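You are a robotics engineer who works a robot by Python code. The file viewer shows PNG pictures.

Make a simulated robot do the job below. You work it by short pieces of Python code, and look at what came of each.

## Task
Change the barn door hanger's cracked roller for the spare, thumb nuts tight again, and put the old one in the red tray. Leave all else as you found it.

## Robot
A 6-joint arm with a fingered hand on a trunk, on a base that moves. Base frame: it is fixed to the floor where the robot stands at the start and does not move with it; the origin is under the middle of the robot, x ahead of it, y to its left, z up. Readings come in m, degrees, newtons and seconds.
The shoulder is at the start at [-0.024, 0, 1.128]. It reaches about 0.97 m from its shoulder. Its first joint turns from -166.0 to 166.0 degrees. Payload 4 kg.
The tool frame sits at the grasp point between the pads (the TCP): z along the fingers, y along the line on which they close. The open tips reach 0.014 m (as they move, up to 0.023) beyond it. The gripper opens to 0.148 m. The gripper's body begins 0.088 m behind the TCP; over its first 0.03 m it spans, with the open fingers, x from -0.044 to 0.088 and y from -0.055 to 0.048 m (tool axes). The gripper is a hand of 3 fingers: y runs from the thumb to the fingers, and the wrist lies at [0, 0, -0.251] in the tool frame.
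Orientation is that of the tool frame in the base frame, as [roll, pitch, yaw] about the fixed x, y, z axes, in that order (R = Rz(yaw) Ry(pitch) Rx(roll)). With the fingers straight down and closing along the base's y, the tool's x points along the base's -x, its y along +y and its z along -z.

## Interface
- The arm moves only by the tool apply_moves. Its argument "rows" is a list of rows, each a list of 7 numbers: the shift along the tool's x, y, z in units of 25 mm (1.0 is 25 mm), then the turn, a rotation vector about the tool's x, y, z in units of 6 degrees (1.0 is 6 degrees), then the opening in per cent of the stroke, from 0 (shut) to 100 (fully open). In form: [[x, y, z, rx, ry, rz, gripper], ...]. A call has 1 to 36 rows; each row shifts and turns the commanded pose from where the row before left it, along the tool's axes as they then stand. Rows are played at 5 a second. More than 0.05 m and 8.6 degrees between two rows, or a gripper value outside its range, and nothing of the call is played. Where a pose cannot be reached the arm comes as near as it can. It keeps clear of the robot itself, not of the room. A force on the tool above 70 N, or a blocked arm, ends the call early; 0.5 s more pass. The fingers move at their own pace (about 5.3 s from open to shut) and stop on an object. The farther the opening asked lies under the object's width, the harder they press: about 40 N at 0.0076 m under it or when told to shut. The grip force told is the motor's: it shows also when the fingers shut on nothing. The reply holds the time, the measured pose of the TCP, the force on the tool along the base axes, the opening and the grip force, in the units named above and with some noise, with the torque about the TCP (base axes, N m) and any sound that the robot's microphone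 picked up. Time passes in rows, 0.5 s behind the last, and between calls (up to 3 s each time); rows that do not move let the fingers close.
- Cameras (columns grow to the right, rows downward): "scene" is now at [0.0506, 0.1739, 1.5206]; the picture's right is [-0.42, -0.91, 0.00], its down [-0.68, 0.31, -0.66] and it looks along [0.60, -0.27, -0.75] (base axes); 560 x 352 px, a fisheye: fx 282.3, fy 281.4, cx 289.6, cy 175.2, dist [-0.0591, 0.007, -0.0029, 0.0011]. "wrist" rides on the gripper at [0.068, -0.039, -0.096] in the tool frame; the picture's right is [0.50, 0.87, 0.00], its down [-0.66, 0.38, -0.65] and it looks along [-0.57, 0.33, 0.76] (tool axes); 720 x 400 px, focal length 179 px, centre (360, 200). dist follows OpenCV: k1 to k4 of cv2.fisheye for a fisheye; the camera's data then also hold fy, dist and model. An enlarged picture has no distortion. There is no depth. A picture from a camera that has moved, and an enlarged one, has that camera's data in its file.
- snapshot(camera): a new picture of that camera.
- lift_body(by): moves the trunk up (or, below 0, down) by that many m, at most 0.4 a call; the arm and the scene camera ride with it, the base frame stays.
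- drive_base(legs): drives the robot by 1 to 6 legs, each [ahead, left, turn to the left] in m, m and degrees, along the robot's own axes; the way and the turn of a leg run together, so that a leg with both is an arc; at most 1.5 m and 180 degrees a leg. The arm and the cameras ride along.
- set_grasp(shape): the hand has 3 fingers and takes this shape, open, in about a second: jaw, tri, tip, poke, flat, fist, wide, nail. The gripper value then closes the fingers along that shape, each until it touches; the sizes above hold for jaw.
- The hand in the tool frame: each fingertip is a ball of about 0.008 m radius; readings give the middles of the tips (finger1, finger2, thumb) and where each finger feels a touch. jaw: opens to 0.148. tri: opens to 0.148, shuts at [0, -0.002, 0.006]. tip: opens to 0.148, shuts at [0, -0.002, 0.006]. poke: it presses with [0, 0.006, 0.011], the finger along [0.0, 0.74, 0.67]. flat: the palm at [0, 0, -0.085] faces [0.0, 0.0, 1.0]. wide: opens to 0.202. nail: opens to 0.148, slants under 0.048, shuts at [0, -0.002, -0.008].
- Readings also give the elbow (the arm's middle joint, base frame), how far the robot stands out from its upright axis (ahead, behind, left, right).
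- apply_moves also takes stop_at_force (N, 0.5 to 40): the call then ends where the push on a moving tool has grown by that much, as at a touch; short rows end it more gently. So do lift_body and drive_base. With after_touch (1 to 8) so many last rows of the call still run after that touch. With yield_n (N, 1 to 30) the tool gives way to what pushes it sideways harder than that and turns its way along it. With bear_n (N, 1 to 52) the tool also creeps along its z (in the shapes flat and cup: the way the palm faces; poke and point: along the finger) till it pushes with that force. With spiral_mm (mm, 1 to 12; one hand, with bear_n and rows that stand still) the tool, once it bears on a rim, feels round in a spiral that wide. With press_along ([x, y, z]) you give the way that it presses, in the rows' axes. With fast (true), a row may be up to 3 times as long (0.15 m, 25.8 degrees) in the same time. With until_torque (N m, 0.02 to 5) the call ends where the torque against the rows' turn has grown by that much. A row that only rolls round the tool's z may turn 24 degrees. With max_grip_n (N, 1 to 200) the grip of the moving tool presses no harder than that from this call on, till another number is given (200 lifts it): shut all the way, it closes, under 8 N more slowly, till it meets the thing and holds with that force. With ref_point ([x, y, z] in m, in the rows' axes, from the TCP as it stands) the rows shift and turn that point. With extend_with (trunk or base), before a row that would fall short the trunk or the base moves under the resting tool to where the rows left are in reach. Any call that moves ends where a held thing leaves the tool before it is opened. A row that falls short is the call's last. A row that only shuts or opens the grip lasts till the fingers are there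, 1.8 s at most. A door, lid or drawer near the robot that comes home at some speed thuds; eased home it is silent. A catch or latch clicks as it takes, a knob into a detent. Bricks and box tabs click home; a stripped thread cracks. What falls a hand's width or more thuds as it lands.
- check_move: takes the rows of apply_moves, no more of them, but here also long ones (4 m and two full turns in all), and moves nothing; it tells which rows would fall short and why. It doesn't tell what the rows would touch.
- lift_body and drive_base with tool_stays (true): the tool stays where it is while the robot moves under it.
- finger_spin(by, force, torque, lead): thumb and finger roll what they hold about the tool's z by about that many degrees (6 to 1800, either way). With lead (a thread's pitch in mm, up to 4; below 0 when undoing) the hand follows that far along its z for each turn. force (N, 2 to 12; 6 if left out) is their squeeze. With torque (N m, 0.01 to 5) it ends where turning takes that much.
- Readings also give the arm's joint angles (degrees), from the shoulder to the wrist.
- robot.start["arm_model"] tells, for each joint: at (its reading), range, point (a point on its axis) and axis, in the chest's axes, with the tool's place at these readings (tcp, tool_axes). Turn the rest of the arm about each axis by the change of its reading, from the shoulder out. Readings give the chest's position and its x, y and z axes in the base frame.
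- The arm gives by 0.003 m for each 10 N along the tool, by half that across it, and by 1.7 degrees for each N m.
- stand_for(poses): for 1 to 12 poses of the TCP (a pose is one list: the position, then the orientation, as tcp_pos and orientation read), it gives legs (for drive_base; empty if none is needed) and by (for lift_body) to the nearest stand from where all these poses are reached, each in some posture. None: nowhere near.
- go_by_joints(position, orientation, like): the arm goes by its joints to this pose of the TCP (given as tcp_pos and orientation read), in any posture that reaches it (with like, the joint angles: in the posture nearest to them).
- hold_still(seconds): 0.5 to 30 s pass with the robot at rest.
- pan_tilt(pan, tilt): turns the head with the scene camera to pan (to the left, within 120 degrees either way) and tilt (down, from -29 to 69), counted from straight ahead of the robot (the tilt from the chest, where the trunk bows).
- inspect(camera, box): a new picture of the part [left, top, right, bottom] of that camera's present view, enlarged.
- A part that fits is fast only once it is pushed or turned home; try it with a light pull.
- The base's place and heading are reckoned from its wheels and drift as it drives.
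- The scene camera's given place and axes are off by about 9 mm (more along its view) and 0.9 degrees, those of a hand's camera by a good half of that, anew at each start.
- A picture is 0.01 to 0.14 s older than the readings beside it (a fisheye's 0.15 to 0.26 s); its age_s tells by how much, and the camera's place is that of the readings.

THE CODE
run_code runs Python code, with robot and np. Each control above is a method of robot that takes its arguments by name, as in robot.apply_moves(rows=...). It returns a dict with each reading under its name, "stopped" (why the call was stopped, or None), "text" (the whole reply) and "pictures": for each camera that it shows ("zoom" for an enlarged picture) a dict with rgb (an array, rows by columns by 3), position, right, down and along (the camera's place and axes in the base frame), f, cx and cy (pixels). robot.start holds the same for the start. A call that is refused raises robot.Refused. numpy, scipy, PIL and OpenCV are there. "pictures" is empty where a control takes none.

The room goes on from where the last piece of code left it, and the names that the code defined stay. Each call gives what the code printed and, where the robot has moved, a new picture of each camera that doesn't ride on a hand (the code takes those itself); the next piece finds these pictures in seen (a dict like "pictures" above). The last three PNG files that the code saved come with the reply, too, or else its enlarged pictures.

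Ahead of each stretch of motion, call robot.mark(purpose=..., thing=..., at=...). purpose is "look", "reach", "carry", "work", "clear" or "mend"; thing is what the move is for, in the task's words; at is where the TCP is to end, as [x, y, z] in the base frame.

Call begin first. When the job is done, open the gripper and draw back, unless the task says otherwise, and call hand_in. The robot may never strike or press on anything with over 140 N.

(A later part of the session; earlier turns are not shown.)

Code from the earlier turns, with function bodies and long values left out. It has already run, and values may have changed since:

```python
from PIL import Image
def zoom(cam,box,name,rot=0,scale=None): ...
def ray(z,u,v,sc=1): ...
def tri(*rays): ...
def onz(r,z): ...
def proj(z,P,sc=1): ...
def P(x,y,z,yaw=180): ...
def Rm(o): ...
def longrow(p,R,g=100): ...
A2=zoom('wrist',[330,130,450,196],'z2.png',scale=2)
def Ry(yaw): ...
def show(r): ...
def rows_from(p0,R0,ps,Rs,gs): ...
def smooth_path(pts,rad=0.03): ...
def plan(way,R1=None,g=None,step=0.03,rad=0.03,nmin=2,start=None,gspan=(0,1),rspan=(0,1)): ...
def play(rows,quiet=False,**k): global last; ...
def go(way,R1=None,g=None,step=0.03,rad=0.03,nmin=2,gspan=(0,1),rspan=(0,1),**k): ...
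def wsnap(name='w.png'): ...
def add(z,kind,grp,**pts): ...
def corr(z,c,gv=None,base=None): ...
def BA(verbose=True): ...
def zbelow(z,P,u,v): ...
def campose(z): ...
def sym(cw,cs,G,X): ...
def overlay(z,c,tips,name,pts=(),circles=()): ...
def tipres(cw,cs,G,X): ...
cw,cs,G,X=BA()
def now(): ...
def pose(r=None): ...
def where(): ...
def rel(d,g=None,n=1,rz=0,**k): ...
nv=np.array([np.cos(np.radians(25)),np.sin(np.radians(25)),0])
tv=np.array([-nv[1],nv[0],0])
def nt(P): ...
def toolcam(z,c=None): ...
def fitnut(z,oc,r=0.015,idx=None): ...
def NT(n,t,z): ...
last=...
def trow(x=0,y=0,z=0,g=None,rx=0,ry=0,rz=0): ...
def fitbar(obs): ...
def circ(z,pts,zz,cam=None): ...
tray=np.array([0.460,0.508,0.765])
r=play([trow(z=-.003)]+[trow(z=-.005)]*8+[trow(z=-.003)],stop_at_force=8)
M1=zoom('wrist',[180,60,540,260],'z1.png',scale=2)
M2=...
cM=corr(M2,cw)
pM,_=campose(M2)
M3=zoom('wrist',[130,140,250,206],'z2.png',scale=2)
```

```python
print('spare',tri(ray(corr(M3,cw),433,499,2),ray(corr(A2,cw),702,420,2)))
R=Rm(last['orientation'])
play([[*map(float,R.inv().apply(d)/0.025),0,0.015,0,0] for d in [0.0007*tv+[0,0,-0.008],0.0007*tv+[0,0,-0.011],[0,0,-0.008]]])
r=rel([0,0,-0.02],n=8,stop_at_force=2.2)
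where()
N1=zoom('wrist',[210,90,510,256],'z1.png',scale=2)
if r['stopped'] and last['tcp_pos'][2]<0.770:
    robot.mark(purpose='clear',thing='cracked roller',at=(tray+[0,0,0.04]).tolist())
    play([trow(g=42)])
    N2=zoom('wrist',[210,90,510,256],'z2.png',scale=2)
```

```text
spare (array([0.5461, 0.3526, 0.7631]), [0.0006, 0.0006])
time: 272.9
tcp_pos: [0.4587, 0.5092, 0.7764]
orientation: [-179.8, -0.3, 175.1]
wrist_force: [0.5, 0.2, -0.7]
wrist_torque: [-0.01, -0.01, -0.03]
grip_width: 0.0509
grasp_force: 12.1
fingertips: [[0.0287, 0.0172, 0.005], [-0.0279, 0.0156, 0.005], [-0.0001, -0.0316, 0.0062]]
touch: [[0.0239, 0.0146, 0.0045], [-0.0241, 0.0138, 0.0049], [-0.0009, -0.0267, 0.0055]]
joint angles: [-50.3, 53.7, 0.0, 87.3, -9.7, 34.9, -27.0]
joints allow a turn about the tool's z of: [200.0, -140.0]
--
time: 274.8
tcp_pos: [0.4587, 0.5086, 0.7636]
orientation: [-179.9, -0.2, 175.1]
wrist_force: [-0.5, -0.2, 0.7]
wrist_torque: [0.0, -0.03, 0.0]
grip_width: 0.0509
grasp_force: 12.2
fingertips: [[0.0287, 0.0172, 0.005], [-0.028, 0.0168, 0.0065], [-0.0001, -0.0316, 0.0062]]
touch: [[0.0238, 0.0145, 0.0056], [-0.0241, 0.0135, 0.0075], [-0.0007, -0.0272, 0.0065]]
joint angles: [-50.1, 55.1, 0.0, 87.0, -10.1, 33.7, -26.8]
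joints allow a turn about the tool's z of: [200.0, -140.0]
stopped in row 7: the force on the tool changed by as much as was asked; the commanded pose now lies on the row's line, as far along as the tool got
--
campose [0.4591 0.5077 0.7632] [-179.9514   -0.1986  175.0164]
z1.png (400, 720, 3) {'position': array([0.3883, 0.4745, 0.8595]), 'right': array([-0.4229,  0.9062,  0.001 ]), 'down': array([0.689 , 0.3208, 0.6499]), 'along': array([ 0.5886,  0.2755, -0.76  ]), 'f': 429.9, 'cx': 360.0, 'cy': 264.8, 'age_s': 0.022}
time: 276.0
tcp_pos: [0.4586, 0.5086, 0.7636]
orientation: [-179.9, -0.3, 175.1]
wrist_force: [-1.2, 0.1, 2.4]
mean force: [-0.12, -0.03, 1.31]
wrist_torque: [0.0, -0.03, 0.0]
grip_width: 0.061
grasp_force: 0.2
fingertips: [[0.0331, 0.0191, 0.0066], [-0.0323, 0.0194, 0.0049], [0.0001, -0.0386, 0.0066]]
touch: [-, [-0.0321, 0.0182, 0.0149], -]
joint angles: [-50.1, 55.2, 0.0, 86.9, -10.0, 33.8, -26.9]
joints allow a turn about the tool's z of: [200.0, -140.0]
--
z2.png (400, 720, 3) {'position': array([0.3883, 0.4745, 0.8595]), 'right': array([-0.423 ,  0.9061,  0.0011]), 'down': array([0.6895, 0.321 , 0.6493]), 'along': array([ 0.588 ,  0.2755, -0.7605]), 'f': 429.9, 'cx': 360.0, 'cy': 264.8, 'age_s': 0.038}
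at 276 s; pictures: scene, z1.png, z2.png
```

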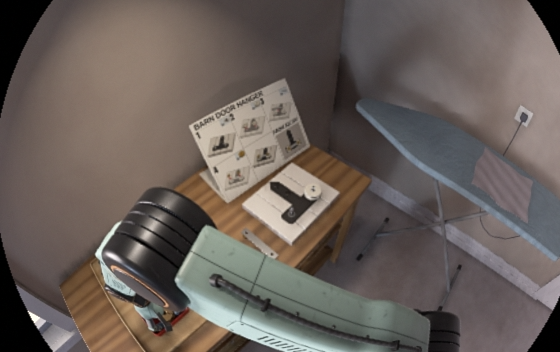

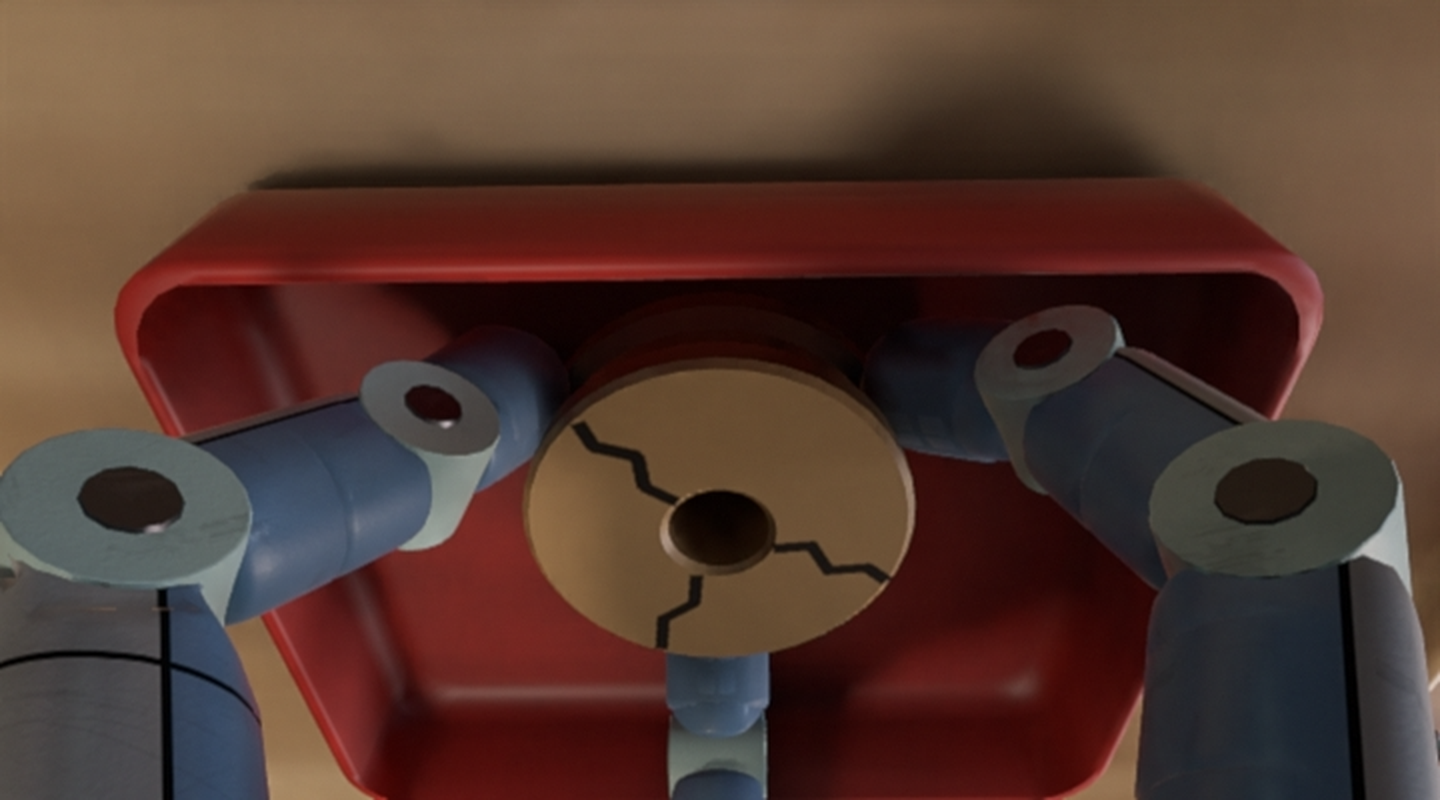

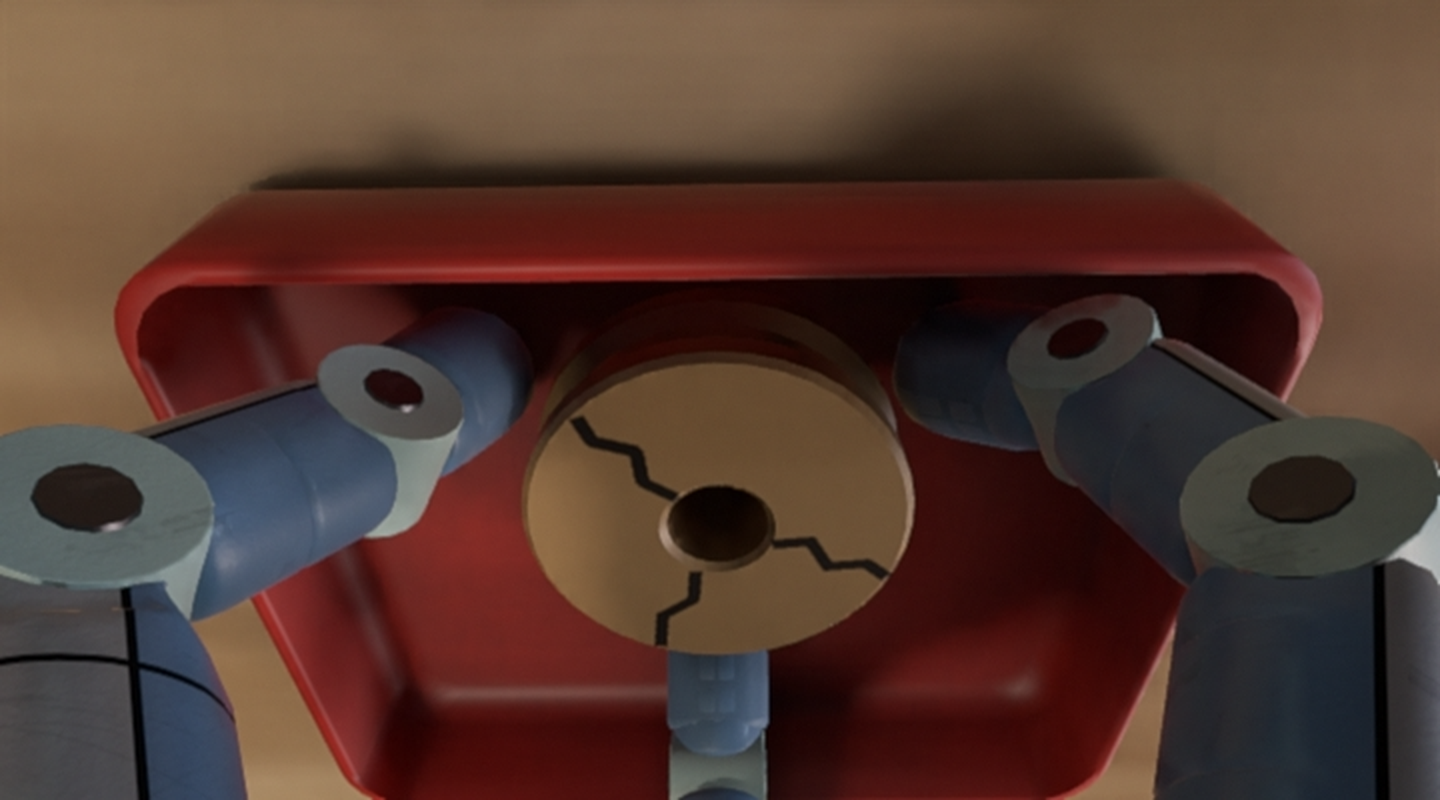

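```python
tgt=np.array([0.5457,0.352,0.787])
robot.mark(purpose='reach',thing='spare roller',at=[0.5457,0.352,0.761])
p0,R0=now()
go([p0+[0,0,0.06],tgt+[0,0,0.03],tgt],Ry(175),g=49,step=0.02,rad=0.025,gspan=(0.2,0.6))
where()
O1=zoom('wrist',[270,115,450,215],'z1.png',scale=2)
```

```text
time: 279.8
tcp_pos: [0.5451, 0.3533, 0.7867]
orientation: [-179.9, -0.5, 175.0]
wrist_force: [0.1, 0.0, 0.7]
wrist_torque: [0.03, -0.01, -0.03]
grip_width: 0.0722
grasp_force: 0.0
fingertips: [[0.038, 0.0223, 0.0055], [-0.037, 0.0215, 0.0053], [-0.0002, -0.0445, 0.0063]]
joint angles: [-32.2, 47.1, 0.0, 97.3, -7.8, 29.9, -46.3]
joints allow a turn about the tool's z of: [220.0, -120.0]
--
campose [0.5454 0.3527 0.7881] [-179.9127   -0.3185  175.0023]
z1.png (400, 720, 3) {'position': array([0.4748, 0.3196, 0.8845]), 'right': array([-0.4227,  0.9063,  0.0014]), 'down': array([0.6905, 0.3209, 0.6483]), 'along': array([ 0.587 ,  0.275 , -0.7614]), 'f': 716.4, 'cx': 360.0, 'cy': 340.0, 'age_s': 0.018}
at 280 s; pictures: scene, z1.png
```

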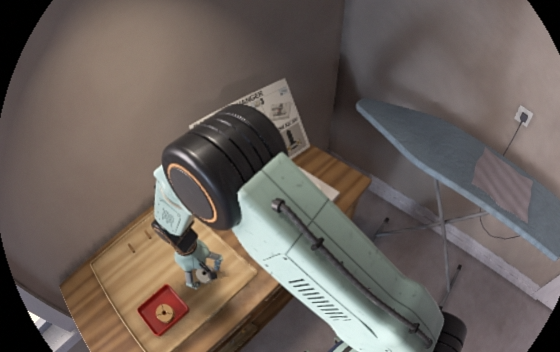

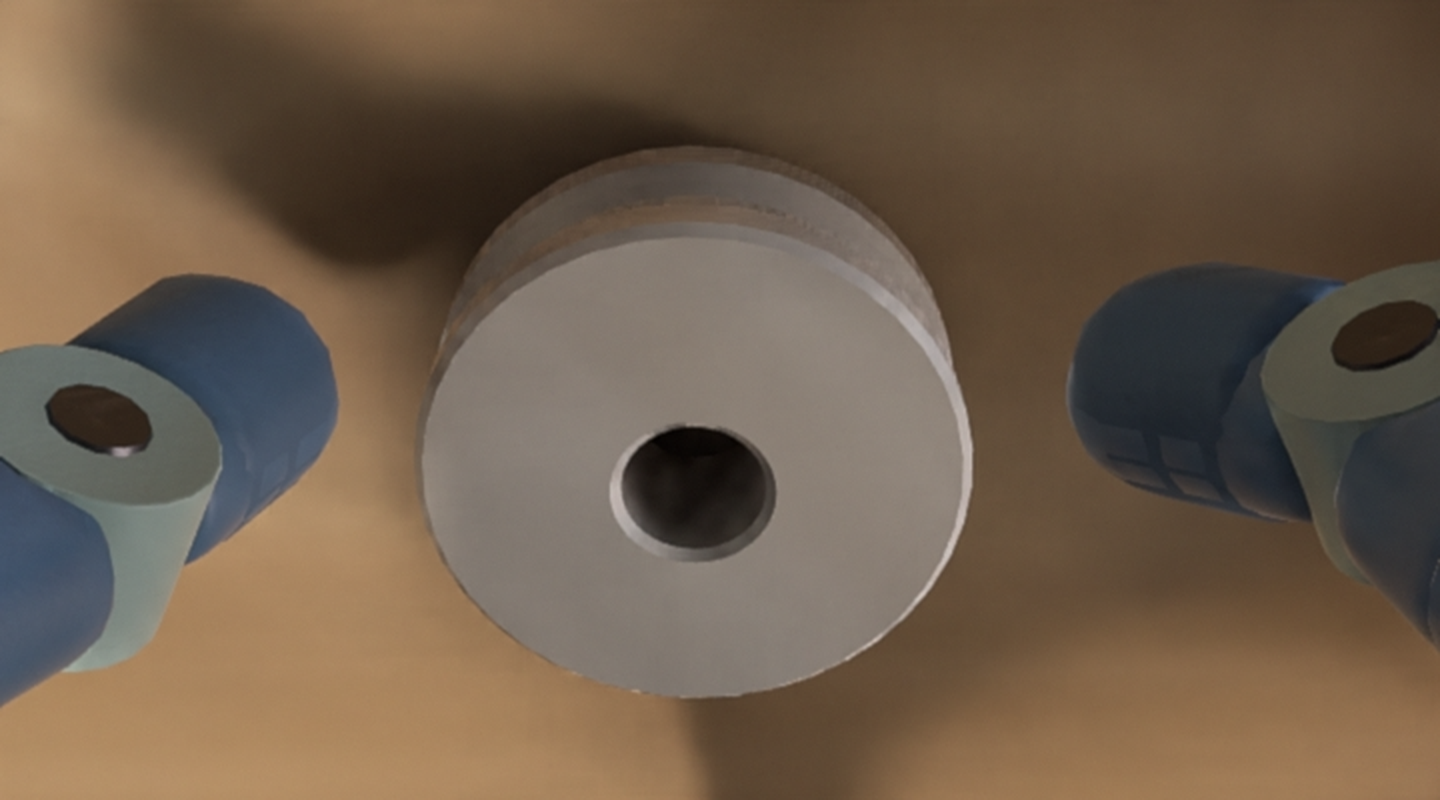

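```python
top=[(693,237),(423,465),(964,462),(695,697),(540,656),(847,658)]
best=min(((abs(circ(O1,top,zz)[1]-0.0268),zz) for zz in np.arange(0.018,0.03,0.0001)))
zz=best[1]+0.0002;c=circ(O1,top,zz);print(zz,c)
dx,dy=c[0]-[-0.0002,0.0002];dz=zz+0.0035
print(dx,dy,dz)
r=play([trow(dx*.6,dy*.6,dz*.22,ry=-0.15),trow(dx*.4,dy*.4,dz*.32,ry=-0.15),trow(0,0,dz*.28),trow(0,0,dz*.18)],stop_at_force=4)
where()
O2=zoom('wrist',[270,135,450,235],'z1.png',scale=2)
if not r['stopped']:
    r=play([trow(g=0),trow(g=0),trow(g=0)],max_grip_n=12)
    where()
    O3=zoom('wrist',[270,135,450,235],'z2.png',scale=2)
```

```text
0.023199999999999967 (array([-0.0005, -0.0015]), np.float64(0.0268), np.float64(5e-05))
-0.000297922686158033 -0.0017425966179263654 0.026699999999999967
time: 281.3
tcp_pos: [0.5451, 0.3508, 0.7607]
orientation: [-179.7, 0.1, 175.1]
wrist_force: [0.2, 0.2, -0.3]
wrist_torque: [0.0, 0.0, -0.01]
grip_width: 0.0722
grasp_force: 0.1
fingertips: [[0.038, 0.0223, 0.0055], [-0.037, 0.0215, 0.0053], [-0.0002, -0.0445, 0.0063]]
joint angles: [-32.0, 50.2, 0.0, 96.7, -9.4, 27.2, -45.0]
joints allow a turn about the tool's z of: [210.0, -120.0]
--
campose [0.546  0.352  0.7611] [-179.6435    0.1527  175.0584]
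z1.png (400, 720, 3) {'position': array([0.4747, 0.3193, 0.8572]), 'right': array([-0.4235,  0.9059, -0.0067]), 'down': array([0.6851, 0.3252, 0.6519]), 'along': array([ 0.5927,  0.2715, -0.7583]), 'f': 716.4, 'cx': 360.0, 'cy': 260.0, 'age_s': 0.031}
time: 283.0
tcp_pos: [0.5451, 0.3509, 0.7608]
orientation: [-179.7, 0.1, 175.1]
wrist_force: [0.5, -0.5, -0.5]
mean force: [-0.06, -0.02, 0.19]
wrist_torque: [0.02, 0.04, -0.01]
grip_width: 0.051
grasp_force: 11.8
fingertips: [[0.029, 0.017, 0.0049], [-0.0286, 0.0166, 0.0048], [-0.0002, -0.0324, 0.0062]]
touch: [[0.024, 0.014, 0.0053], [-0.0241, 0.0158, 0.0053], [-0.0004, -0.0262, 0.0053]]
joint angles: [-32.0, 50.2, 0.0, 96.7, -9.4, 27.2, -45.0]
joints allow a turn about the tool's z of: [210.0, -120.0]
--
campose [0.5461 0.352  0.7613] [-179.6624    0.1839  175.0685]
z2.png (400, 720, 3) {'position': array([0.4747, 0.3193, 0.8573]), 'right': array([-0.4237,  0.9058, -0.0067]), 'down': array([0.6847, 0.3251, 0.6524]), 'along': array([ 0.5931,  0.2718, -0.7579]), 'f': 716.4, 'cx': 360.0, 'cy': 260.0, 'age_s': 0.047}
at 283 s; pictures: scene, z1.png, z2.png
```

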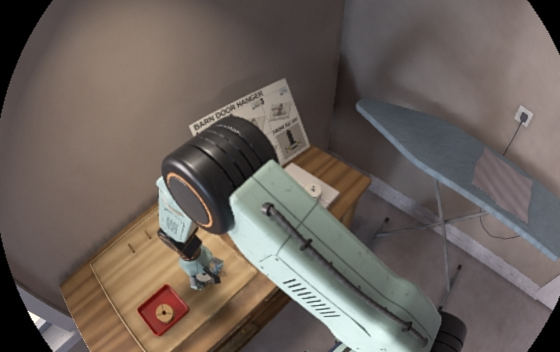

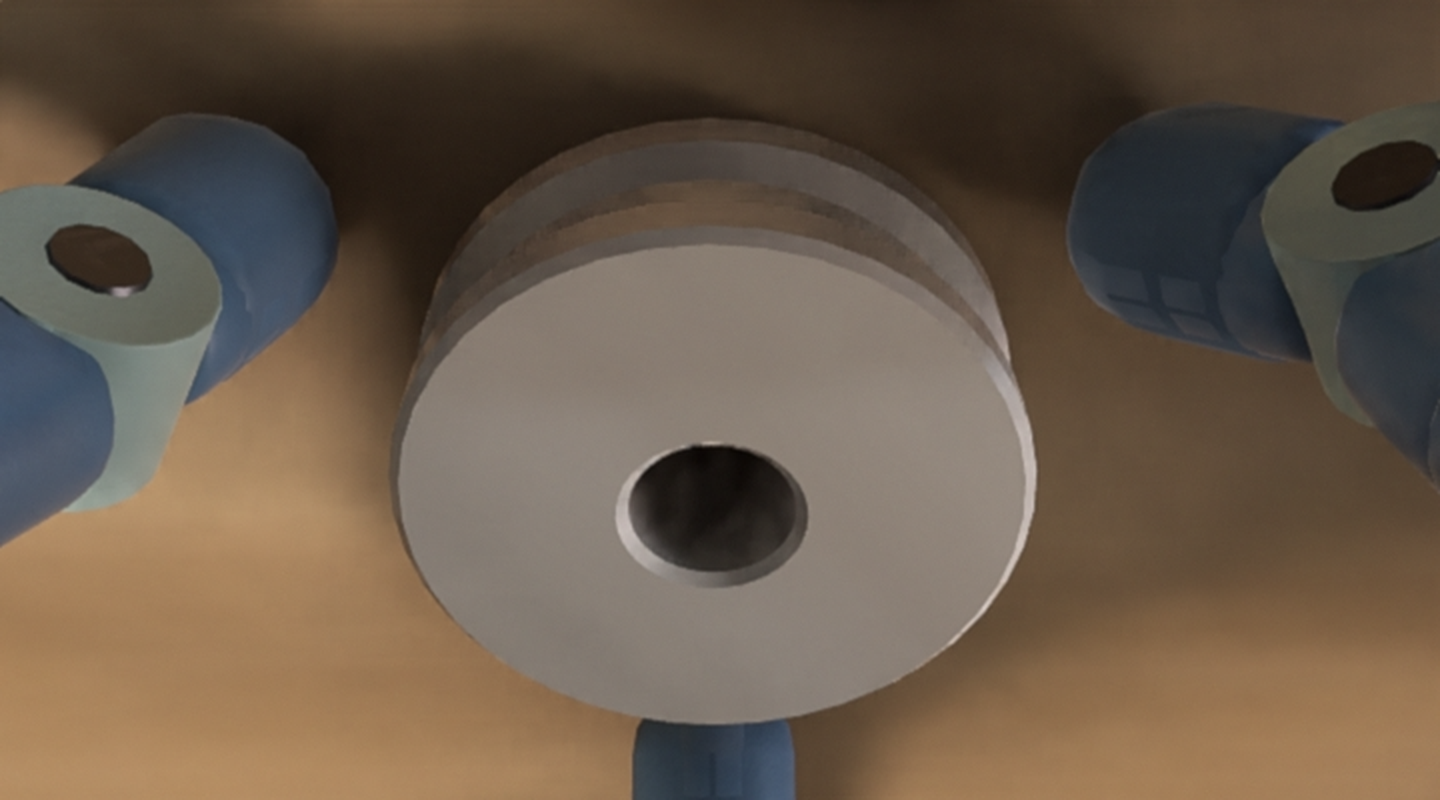

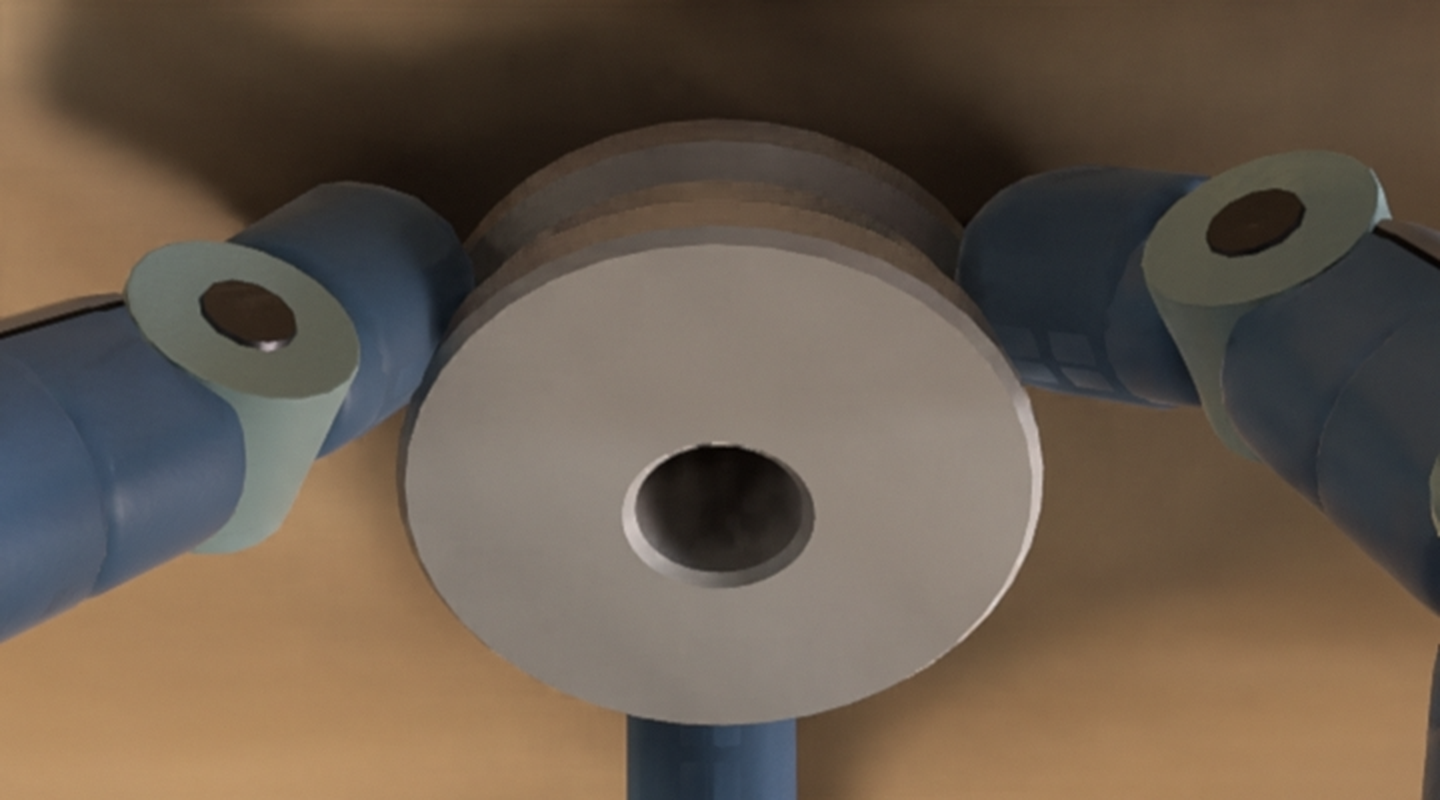

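```python
tgt=np.array([0.6346,0.0309,0.8376])
robot.mark(purpose='carry',thing='spare roller',at=[0.635,0.0305,0.7915])
p0,R0=now();p0=(p0+np.array(last['tcp_pos']))/2
play(plan([p0+[0,0,0.06],tgt+[0,0,0.025],tgt],Rm([179.85,0.05,175.05]),step=0.034,rad=0.04,start=(p0,R0)))
where()
P1=zoom('wrist',[180,60,540,260],'z1.png',scale=2)
P1z=zoom('wrist',[270,135,450,235],'z2.png',scale=2)
Image.fromarray(M1['rgb']).resize((1440,800),Image.LANCZOS).save('z3.png')
```

```text
time: 286.6
tcp_pos: [0.6363, 0.0291, 0.8359]
orientation: [179.9, 0.1, 175.2]
wrist_force: [-0.3, 0.3, -0.2]
wrist_torque: [0.0, 0.02, 0.02]
grip_width: 0.051
grasp_force: 11.8
fingertips: [[0.029, 0.017, 0.0049], [-0.0286, 0.0166, 0.0048], [-0.0004, -0.0308, 0.0053]]
touch: [[0.0246, 0.0145, 0.0053], [-0.0246, 0.0153, 0.0056], [0.001, -0.0261, 0.0048]]
joint angles: [4.3, 40.8, 0.0, 97.1, 1.2, 34.7, -90.6]
joints allow a turn about the tool's z of: [260.0, -80.0]
--
campose [0.6363 0.0294 0.8353] [179.8766   0.1123 175.1082]
z1.png (400, 720, 3) {'position': array([ 0.565 , -0.0041,  0.9311]), 'right': array([-0.4243,  0.9055,  0.0009]), 'down': array([0.6848, 0.3203, 0.6546]), 'along': array([ 0.5925,  0.2784, -0.756 ]), 'f': 358.2, 'cx': 360.0, 'cy': 280.0, 'age_s': 0.017}
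z2.png (400, 720, 3) {'position': array([ 0.565 , -0.0041,  0.9311]), 'right': array([-0.4243,  0.9055,  0.0009]), 'down': array([0.6848, 0.3203, 0.6546]), 'along': array([ 0.5925,  0.2784, -0.756 ]), 'f': 716.4, 'cx': 360.0, 'cy': 260.0, 'age_s': 0.017}
at 287 s; pictures: scene, z1.png, z2.png, z3.png
```

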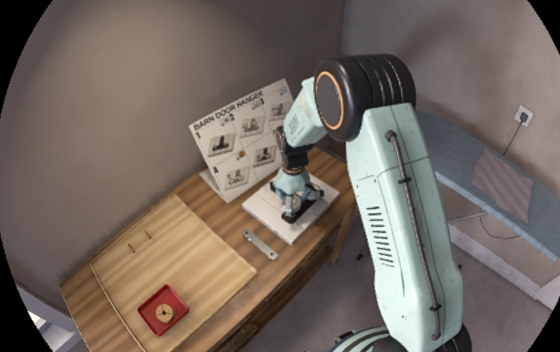

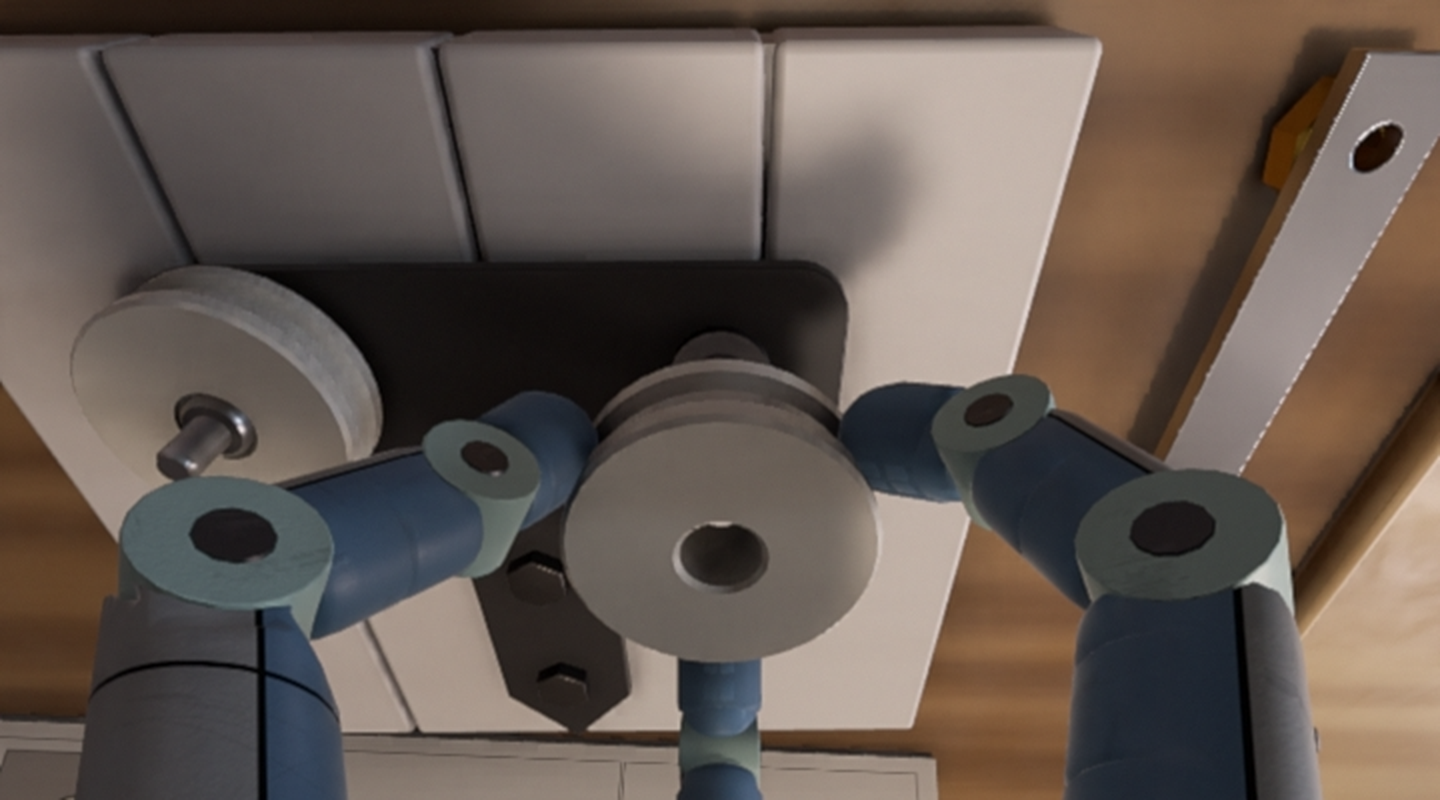

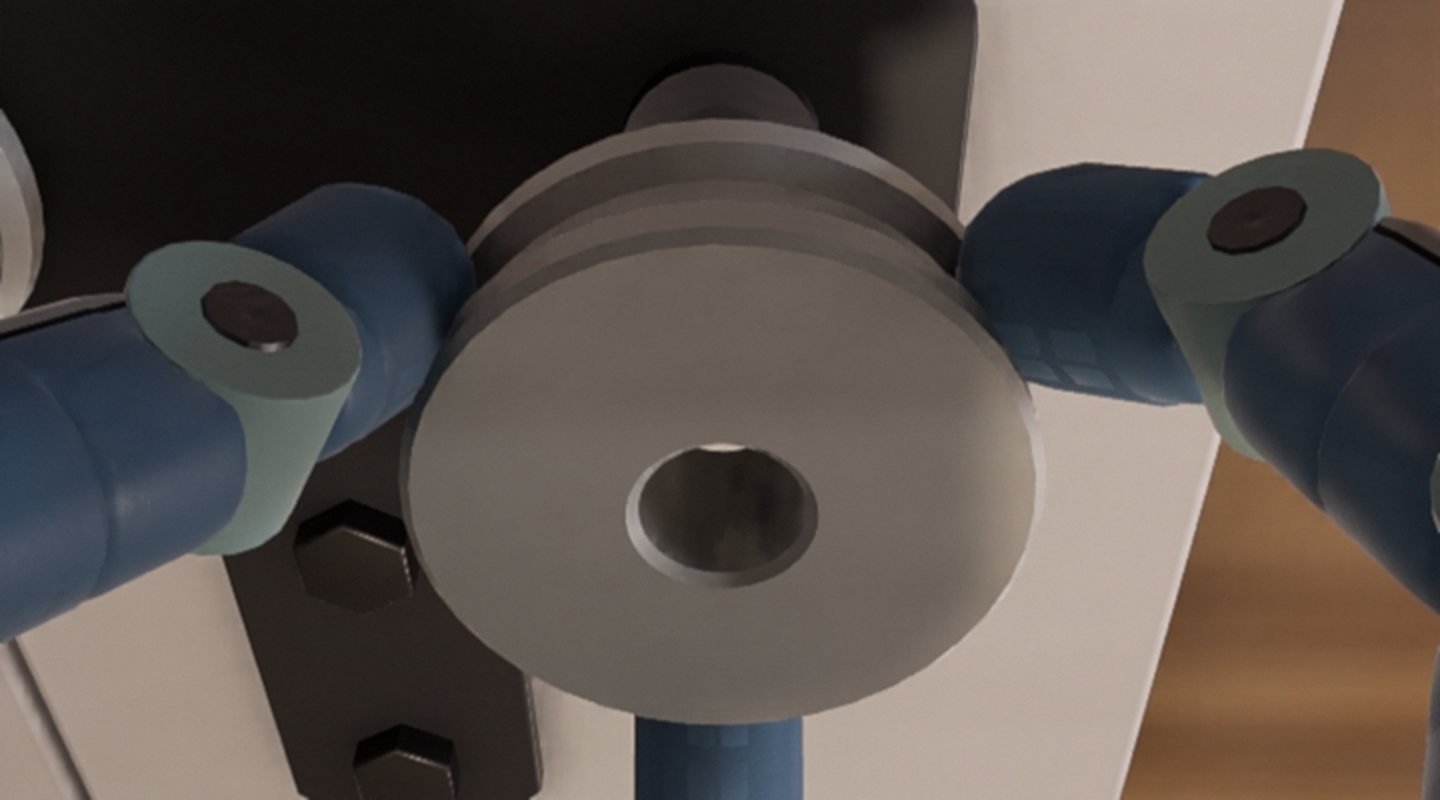

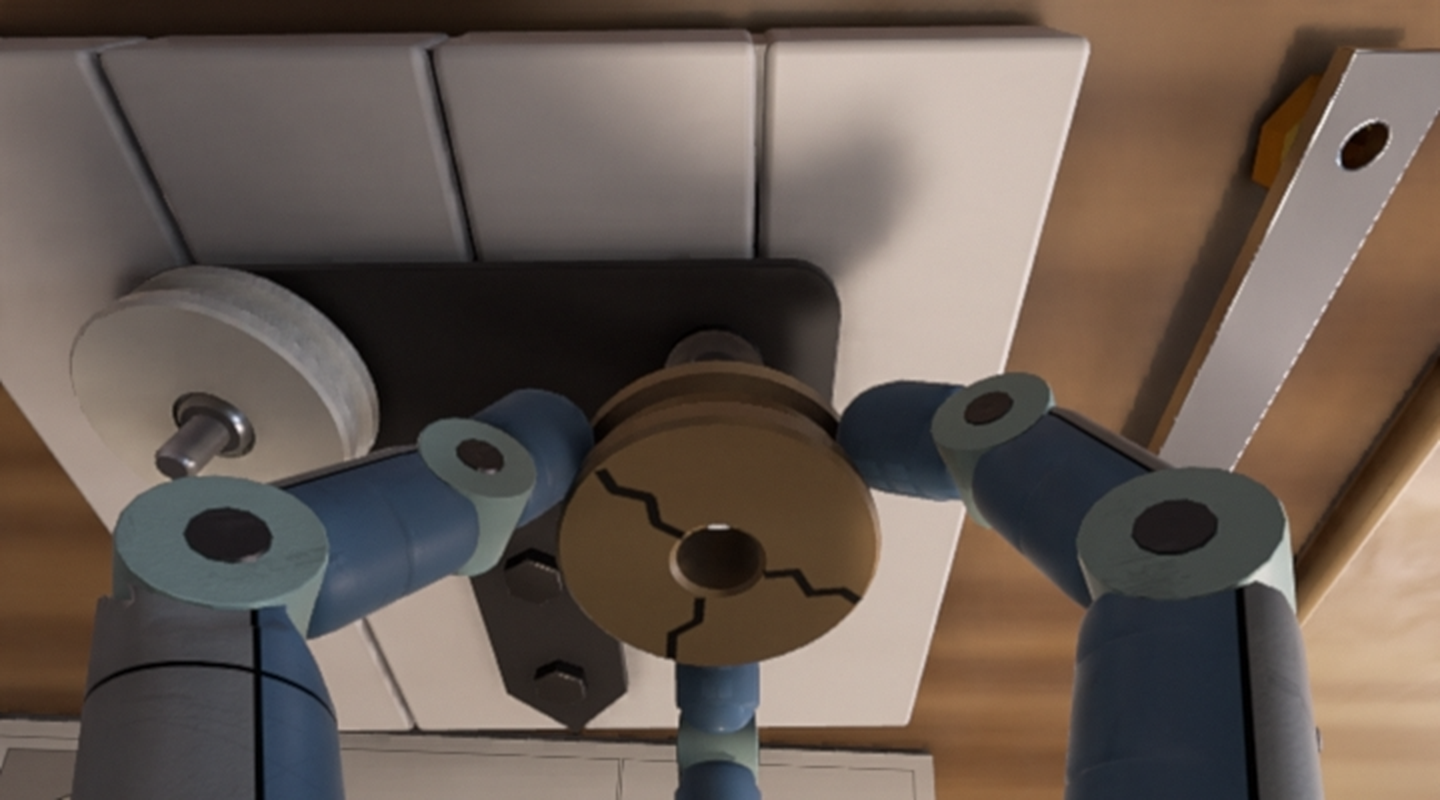

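```python
R=Rm(last['orientation'])
ds=[0.0007*tv-0.0001*nv+[0,0,-0.004]]+[[0,0,-0.005]]*3+[[0,0,-0.003]]*3+[[0,0,-0.004]]*3+[[0,0,-0.002]]*5
r=play([[*map(float,R.inv().apply(d)/0.025),0,0,0,0] for d in ds],stop_at_force=4)
where()
P2=zoom('wrist',[270,135,450,235],'z1.png',scale=2)
SP=zoom('scene',[268,172,328,232],'z2.png',scale=2)
```

```text
time: 288.6
tcp_pos: [0.6354, 0.0314, 0.8124]
orientation: [179.9, 0.2, 175.2]
wrist_force: [-0.3, 0.7, 1.5]
wrist_torque: [0.02, 0.0, 0.02]
grip_width: 0.0509
grasp_force: 12.1
fingertips: [[0.029, 0.017, 0.0049], [-0.0286, 0.0166, 0.0048], [0.0, -0.0313, 0.0044]]
touch: [[0.0249, 0.0137, 0.0049], [-0.0246, 0.015, 0.0043], [0.0001, -0.0264, 0.0045]]
joint angles: [4.2, 43.3, 0.0, 96.8, 1.2, 32.4, -90.4]
joints allow a turn about the tool's z of: [260.0, -80.0]
stopped in row 7: the force on the tool changed by as much as was asked; the commanded pose now lies on the row's line, as far along as the tool got
--
campose [0.6352 0.03   0.814 ] [179.8834   0.1151 175.1145]
z1.png (400, 720, 3) {'position': array([ 0.5639, -0.0035,  0.9098]), 'right': array([-0.4244,  0.9055,  0.0007]), 'down': array([0.6847, 0.3204, 0.6546]), 'along': array([ 0.5924,  0.2784, -0.756 ]), 'f': 716.4, 'cx': 360.0, 'cy': 260.0, 'age_s': 0.017}
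z2.png (560, 560, 3) {'position': array([0.1794, 0.244 , 1.5205]), 'right': array([-0.4182, -0.9084,  0.    ]), 'down': array([-0.6843,  0.3151, -0.6576]), 'along': array([ 0.5974, -0.275 , -0.7534]), 'f': 2089.1, 'cx': 215.7, 'cy': 76.2, 'age_s': 0.231}
at 289 s; pictures: scene, z1.png, z2.png
```

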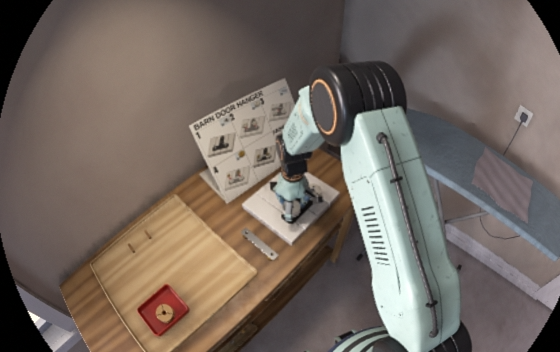

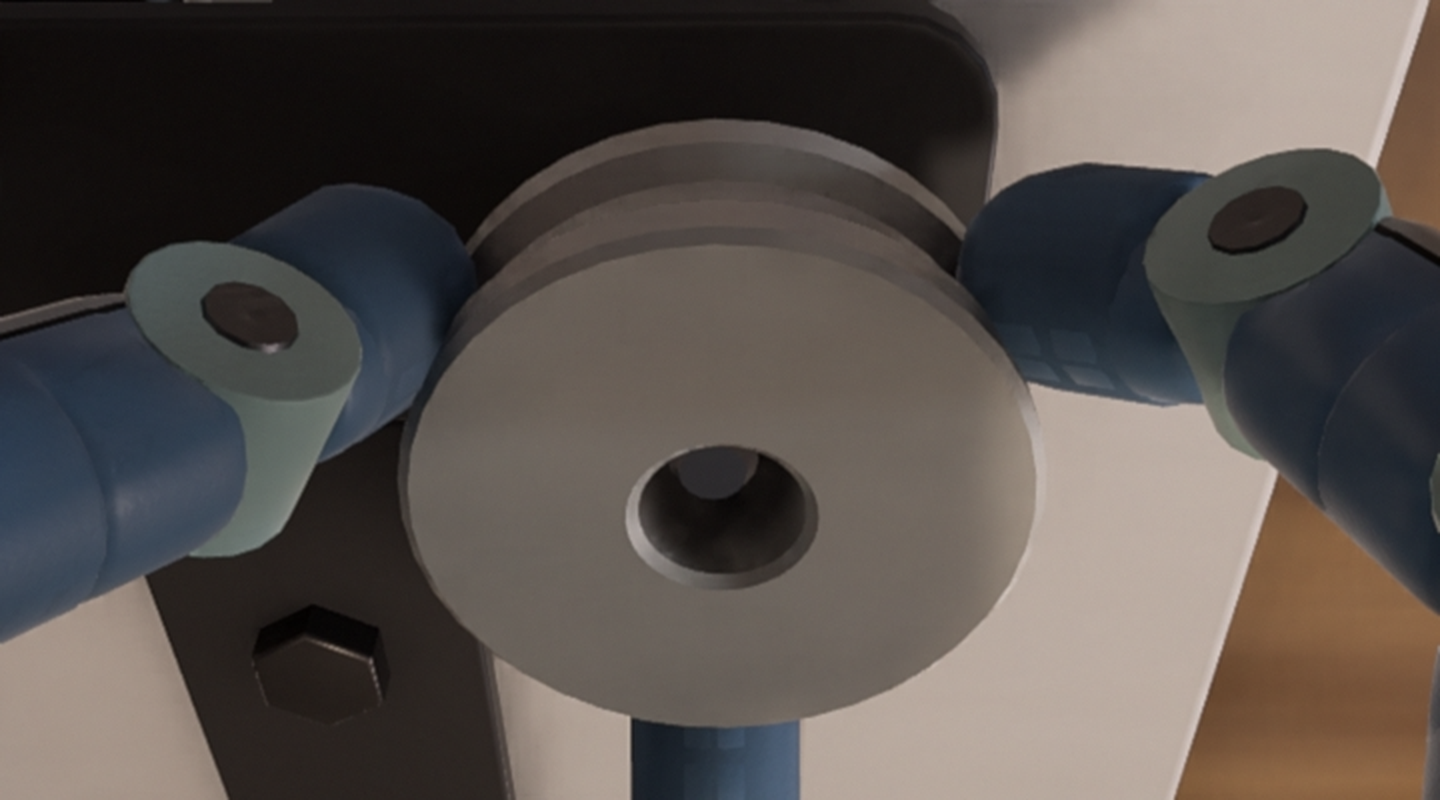

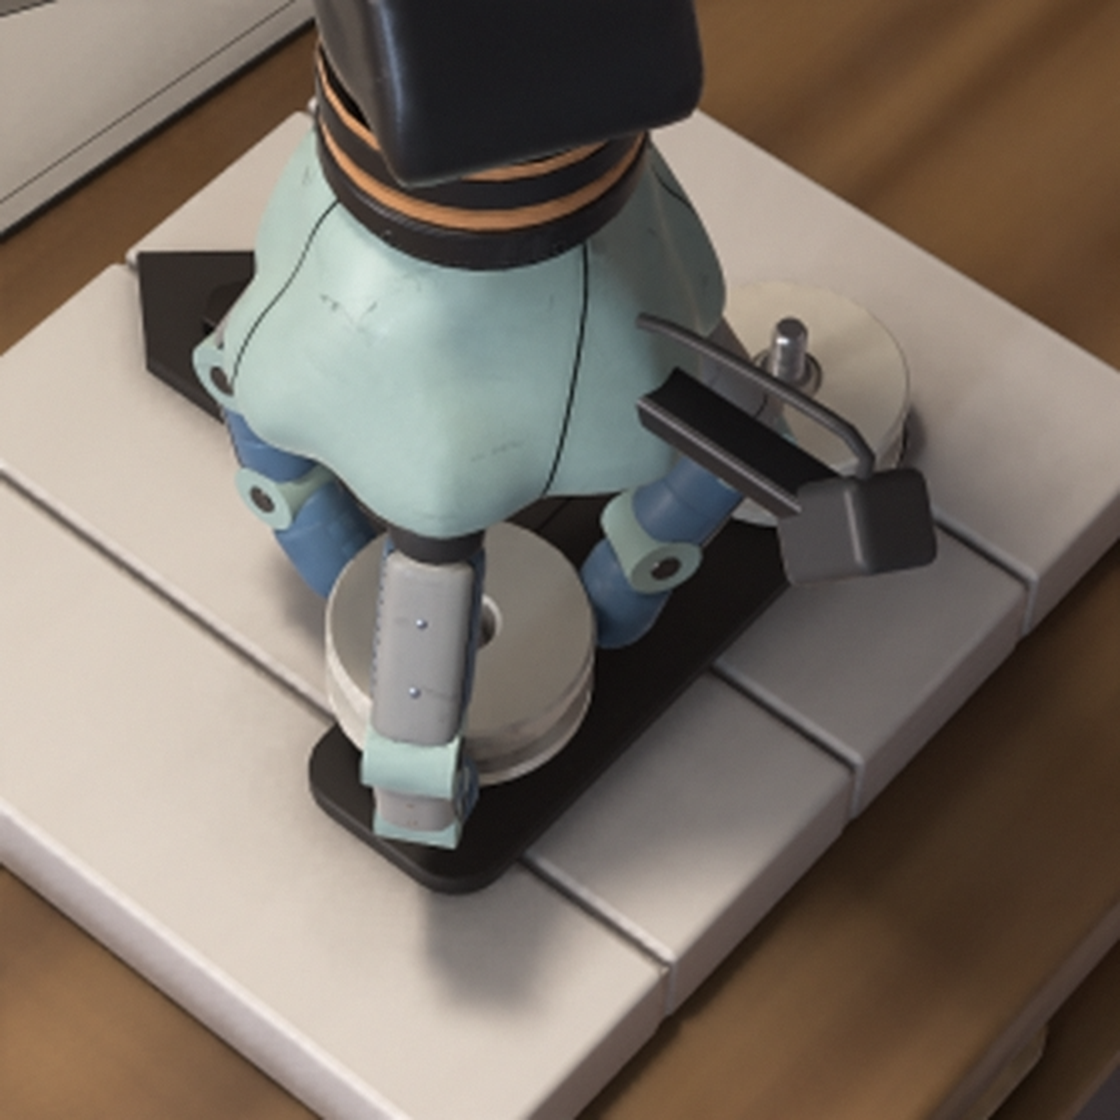

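```python
tc=toolcam(P2)
d=onz(ray(tc,713.5,470,2),0.0012)-onz(ray(tc,722,518,2),-0.004);print(d)
r=play([trow(d[0]*0.8,d[1],0.0),trow(z=.001),trow(z=.002),trow(z=.003)]+[trow(z=.004)]*3+[trow(z=.002)]*4,stop_at_force=4)
where()
P3=zoom('wrist',[270,135,450,235],'z1.png',scale=2)
```

```text
[ 0.0006 -0.0012  0.0052]
time: 291.3
tcp_pos: [0.6341, 0.029, 0.7926]
orientation: [179.9, 0.2, 175.2]
wrist_force: [0.4, 0.3, 1.0]
wrist_torque: [-0.01, 0.01, 0.01]
grip_width: 0.0512
grasp_force: 11.9
fingertips: [[0.029, 0.017, 0.0049], [-0.0286, 0.0166, 0.0048], [0.0, -0.0313, 0.0044]]
touch: [[0.0251, 0.014, 0.0053], [-0.0244, 0.0148, 0.005], [-0.0003, -0.0268, 0.0043]]
joint angles: [4.3, 45.8, 0.0, 96.2, 1.3, 30.5, -90.6]
joints allow a turn about the tool's z of: [260.0, -80.0]
stopped in row 11: the force on the tool changed by as much as was asked; the commanded pose now lies on the row's line, as far along as the tool got
--
campose [0.6359 0.0299 0.7931] [179.8824   0.1468 175.2309]
z1.png (400, 720, 3) {'position': array([ 0.5646, -0.0038,  0.8888]), 'right': array([-0.4263,  0.9046,  0.0005]), 'down': array([0.6837, 0.3218, 0.6549]), 'along': array([ 0.5923,  0.2795, -0.7556]), 'f': 716.4, 'cx': 360.0, 'cy': 260.0, 'age_s': 0.04}
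at 291 s; pictures: scene, z1.png
```

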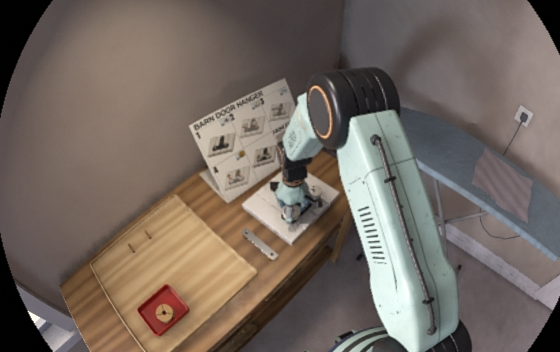

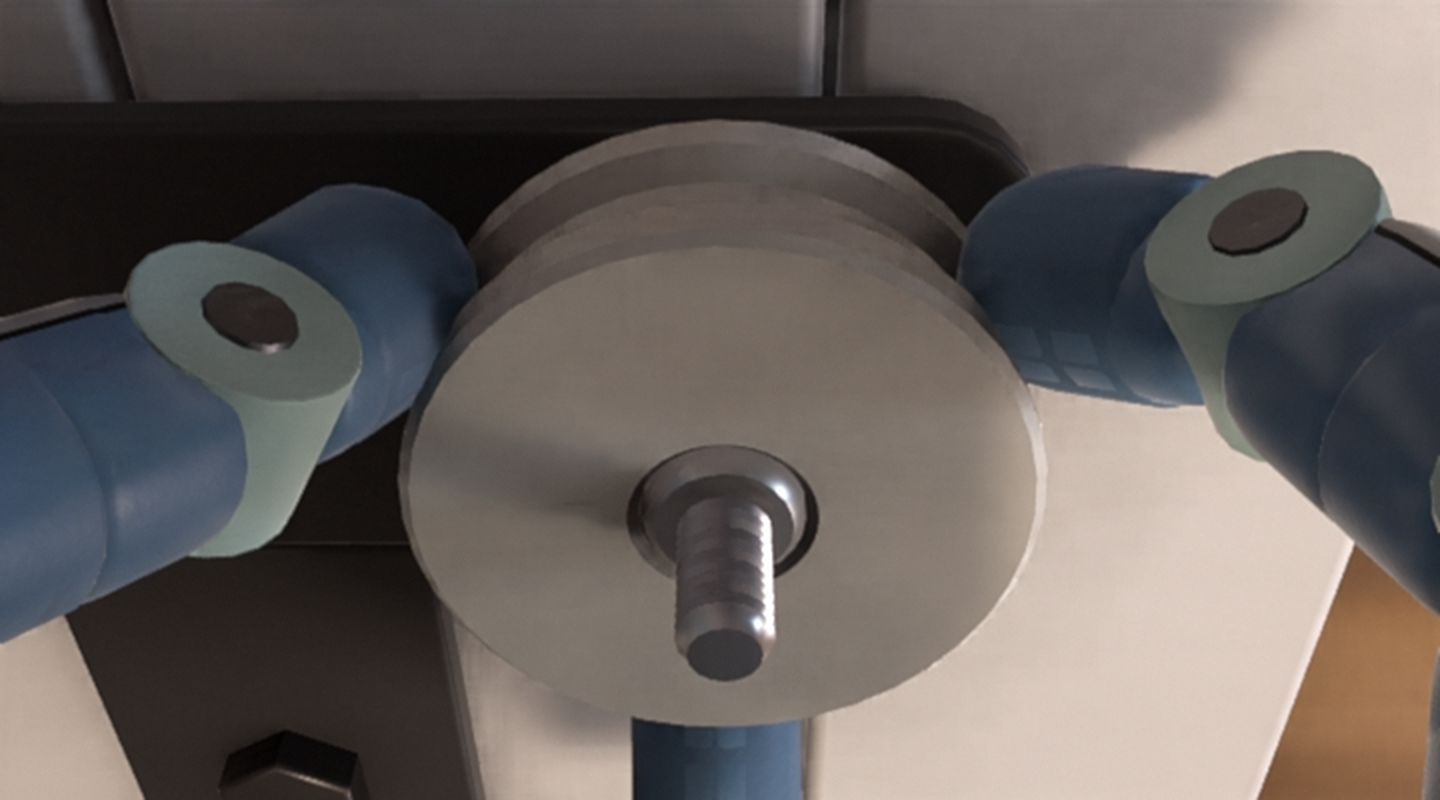

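```python
robot.mark(purpose='clear',thing='spare roller',at=[0.635,0.030,0.84])
play([trow(g=44)])
P4=zoom('wrist',[270,135,450,235],'z1.png',scale=2)
tgt=np.array([0.582,0.1705,0.782])
robot.mark(purpose='reach',thing='keeper bar of the hanger',at=[0.582,0.1705,0.761])
def now2():
    p0,R0=now();return (p0+np.array(last['tcp_pos']))/2,R0
def pose(r=None): return now2()
p0,R0=now2()
go([p0+[0,0,0.062],tgt+[0,0,0.06],tgt],Ry(204.0),g=32,step=0.02,rad=0.03,rspan=(0.15,0.85),gspan=(0.2,0.55))
where()
Q1=zoom('wrist',[340,55,480,133],'z2.png',scale=2)
Q2=zoom('wrist',[270,185,390,251],'z3.png',scale=2)
```

```text
time: 292.4
tcp_pos: [0.6342, 0.029, 0.7922]
orientation: [179.9, 0.2, 175.2]
wrist_force: [-0.2, 0.4, 0.8]
mean force: [-0.14, -0.04, 0.38]
wrist_torque: [0.01, 0.01, -0.04]
grip_width: 0.0666
grasp_force: 0.1
fingertips: [[0.0349, 0.0204, 0.006], [-0.0358, 0.02, 0.0048], [0.0001, -0.0405, 0.0061]]
joint angles: [4.3, 45.9, 0.0, 96.2, 1.3, 30.5, -90.7]
joints allow a turn about the tool's z of: [260.0, -80.0]
--
z1.png (400, 720, 3) {'position': array([ 0.5647, -0.0037,  0.8884]), 'right': array([-0.4261,  0.9047,  0.0006]), 'down': array([0.6835, 0.3215, 0.6553]), 'along': array([ 0.5926,  0.2796, -0.7553]), 'f': 716.4, 'cx': 360.0, 'cy': 260.0, 'age_s': 0.023}
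time: 296.2
tcp_pos: [0.5827, 0.1706, 0.783]
orientation: [179.7, -0.4, -156.0]
wrist_force: [-0.7, 0.1, 0.5]
wrist_torque: [-0.01, -0.02, 0.01]
grip_width: 0.0478
grasp_force: 0.1
fingertips: [[0.0266, 0.0162, 0.0067], [-0.0265, 0.017, 0.0067], [-0.0006, -0.0317, 0.0064]]
joint angles: [-11.7, 43.7, 0.0, 105.3, -3.1, 24.2, -99.7]
joints allow a turn about the tool's z of: [270.0, -70.0]
--
campose [0.5811 0.172  0.7825] [ 179.5626   -0.1929 -155.9173]
z2.png (400, 720, 3) {'position': array([0.5356, 0.1078, 0.8784]), 'right': array([-0.8098,  0.5866,  0.0083]), 'down': array([0.4486, 0.6101, 0.6532]), 'along': array([ 0.3781,  0.5327, -0.7572]), 'f': 918.5, 'cx': 103.6, 'cy': 743.6, 'age_s': 0.032}
z3.png (400, 720, 3) {'position': array([0.5356, 0.1078, 0.8784]), 'right': array([-0.8098,  0.5866,  0.0083]), 'down': array([0.4486, 0.6101, 0.6532]), 'along': array([ 0.3781,  0.5327, -0.7572]), 'f': 1074.6, 'cx': 540.0, 'cy': 92.0, 'age_s': 0.032}
at 296 s; pictures: scene, z1.png, z2.png, z3.png
```

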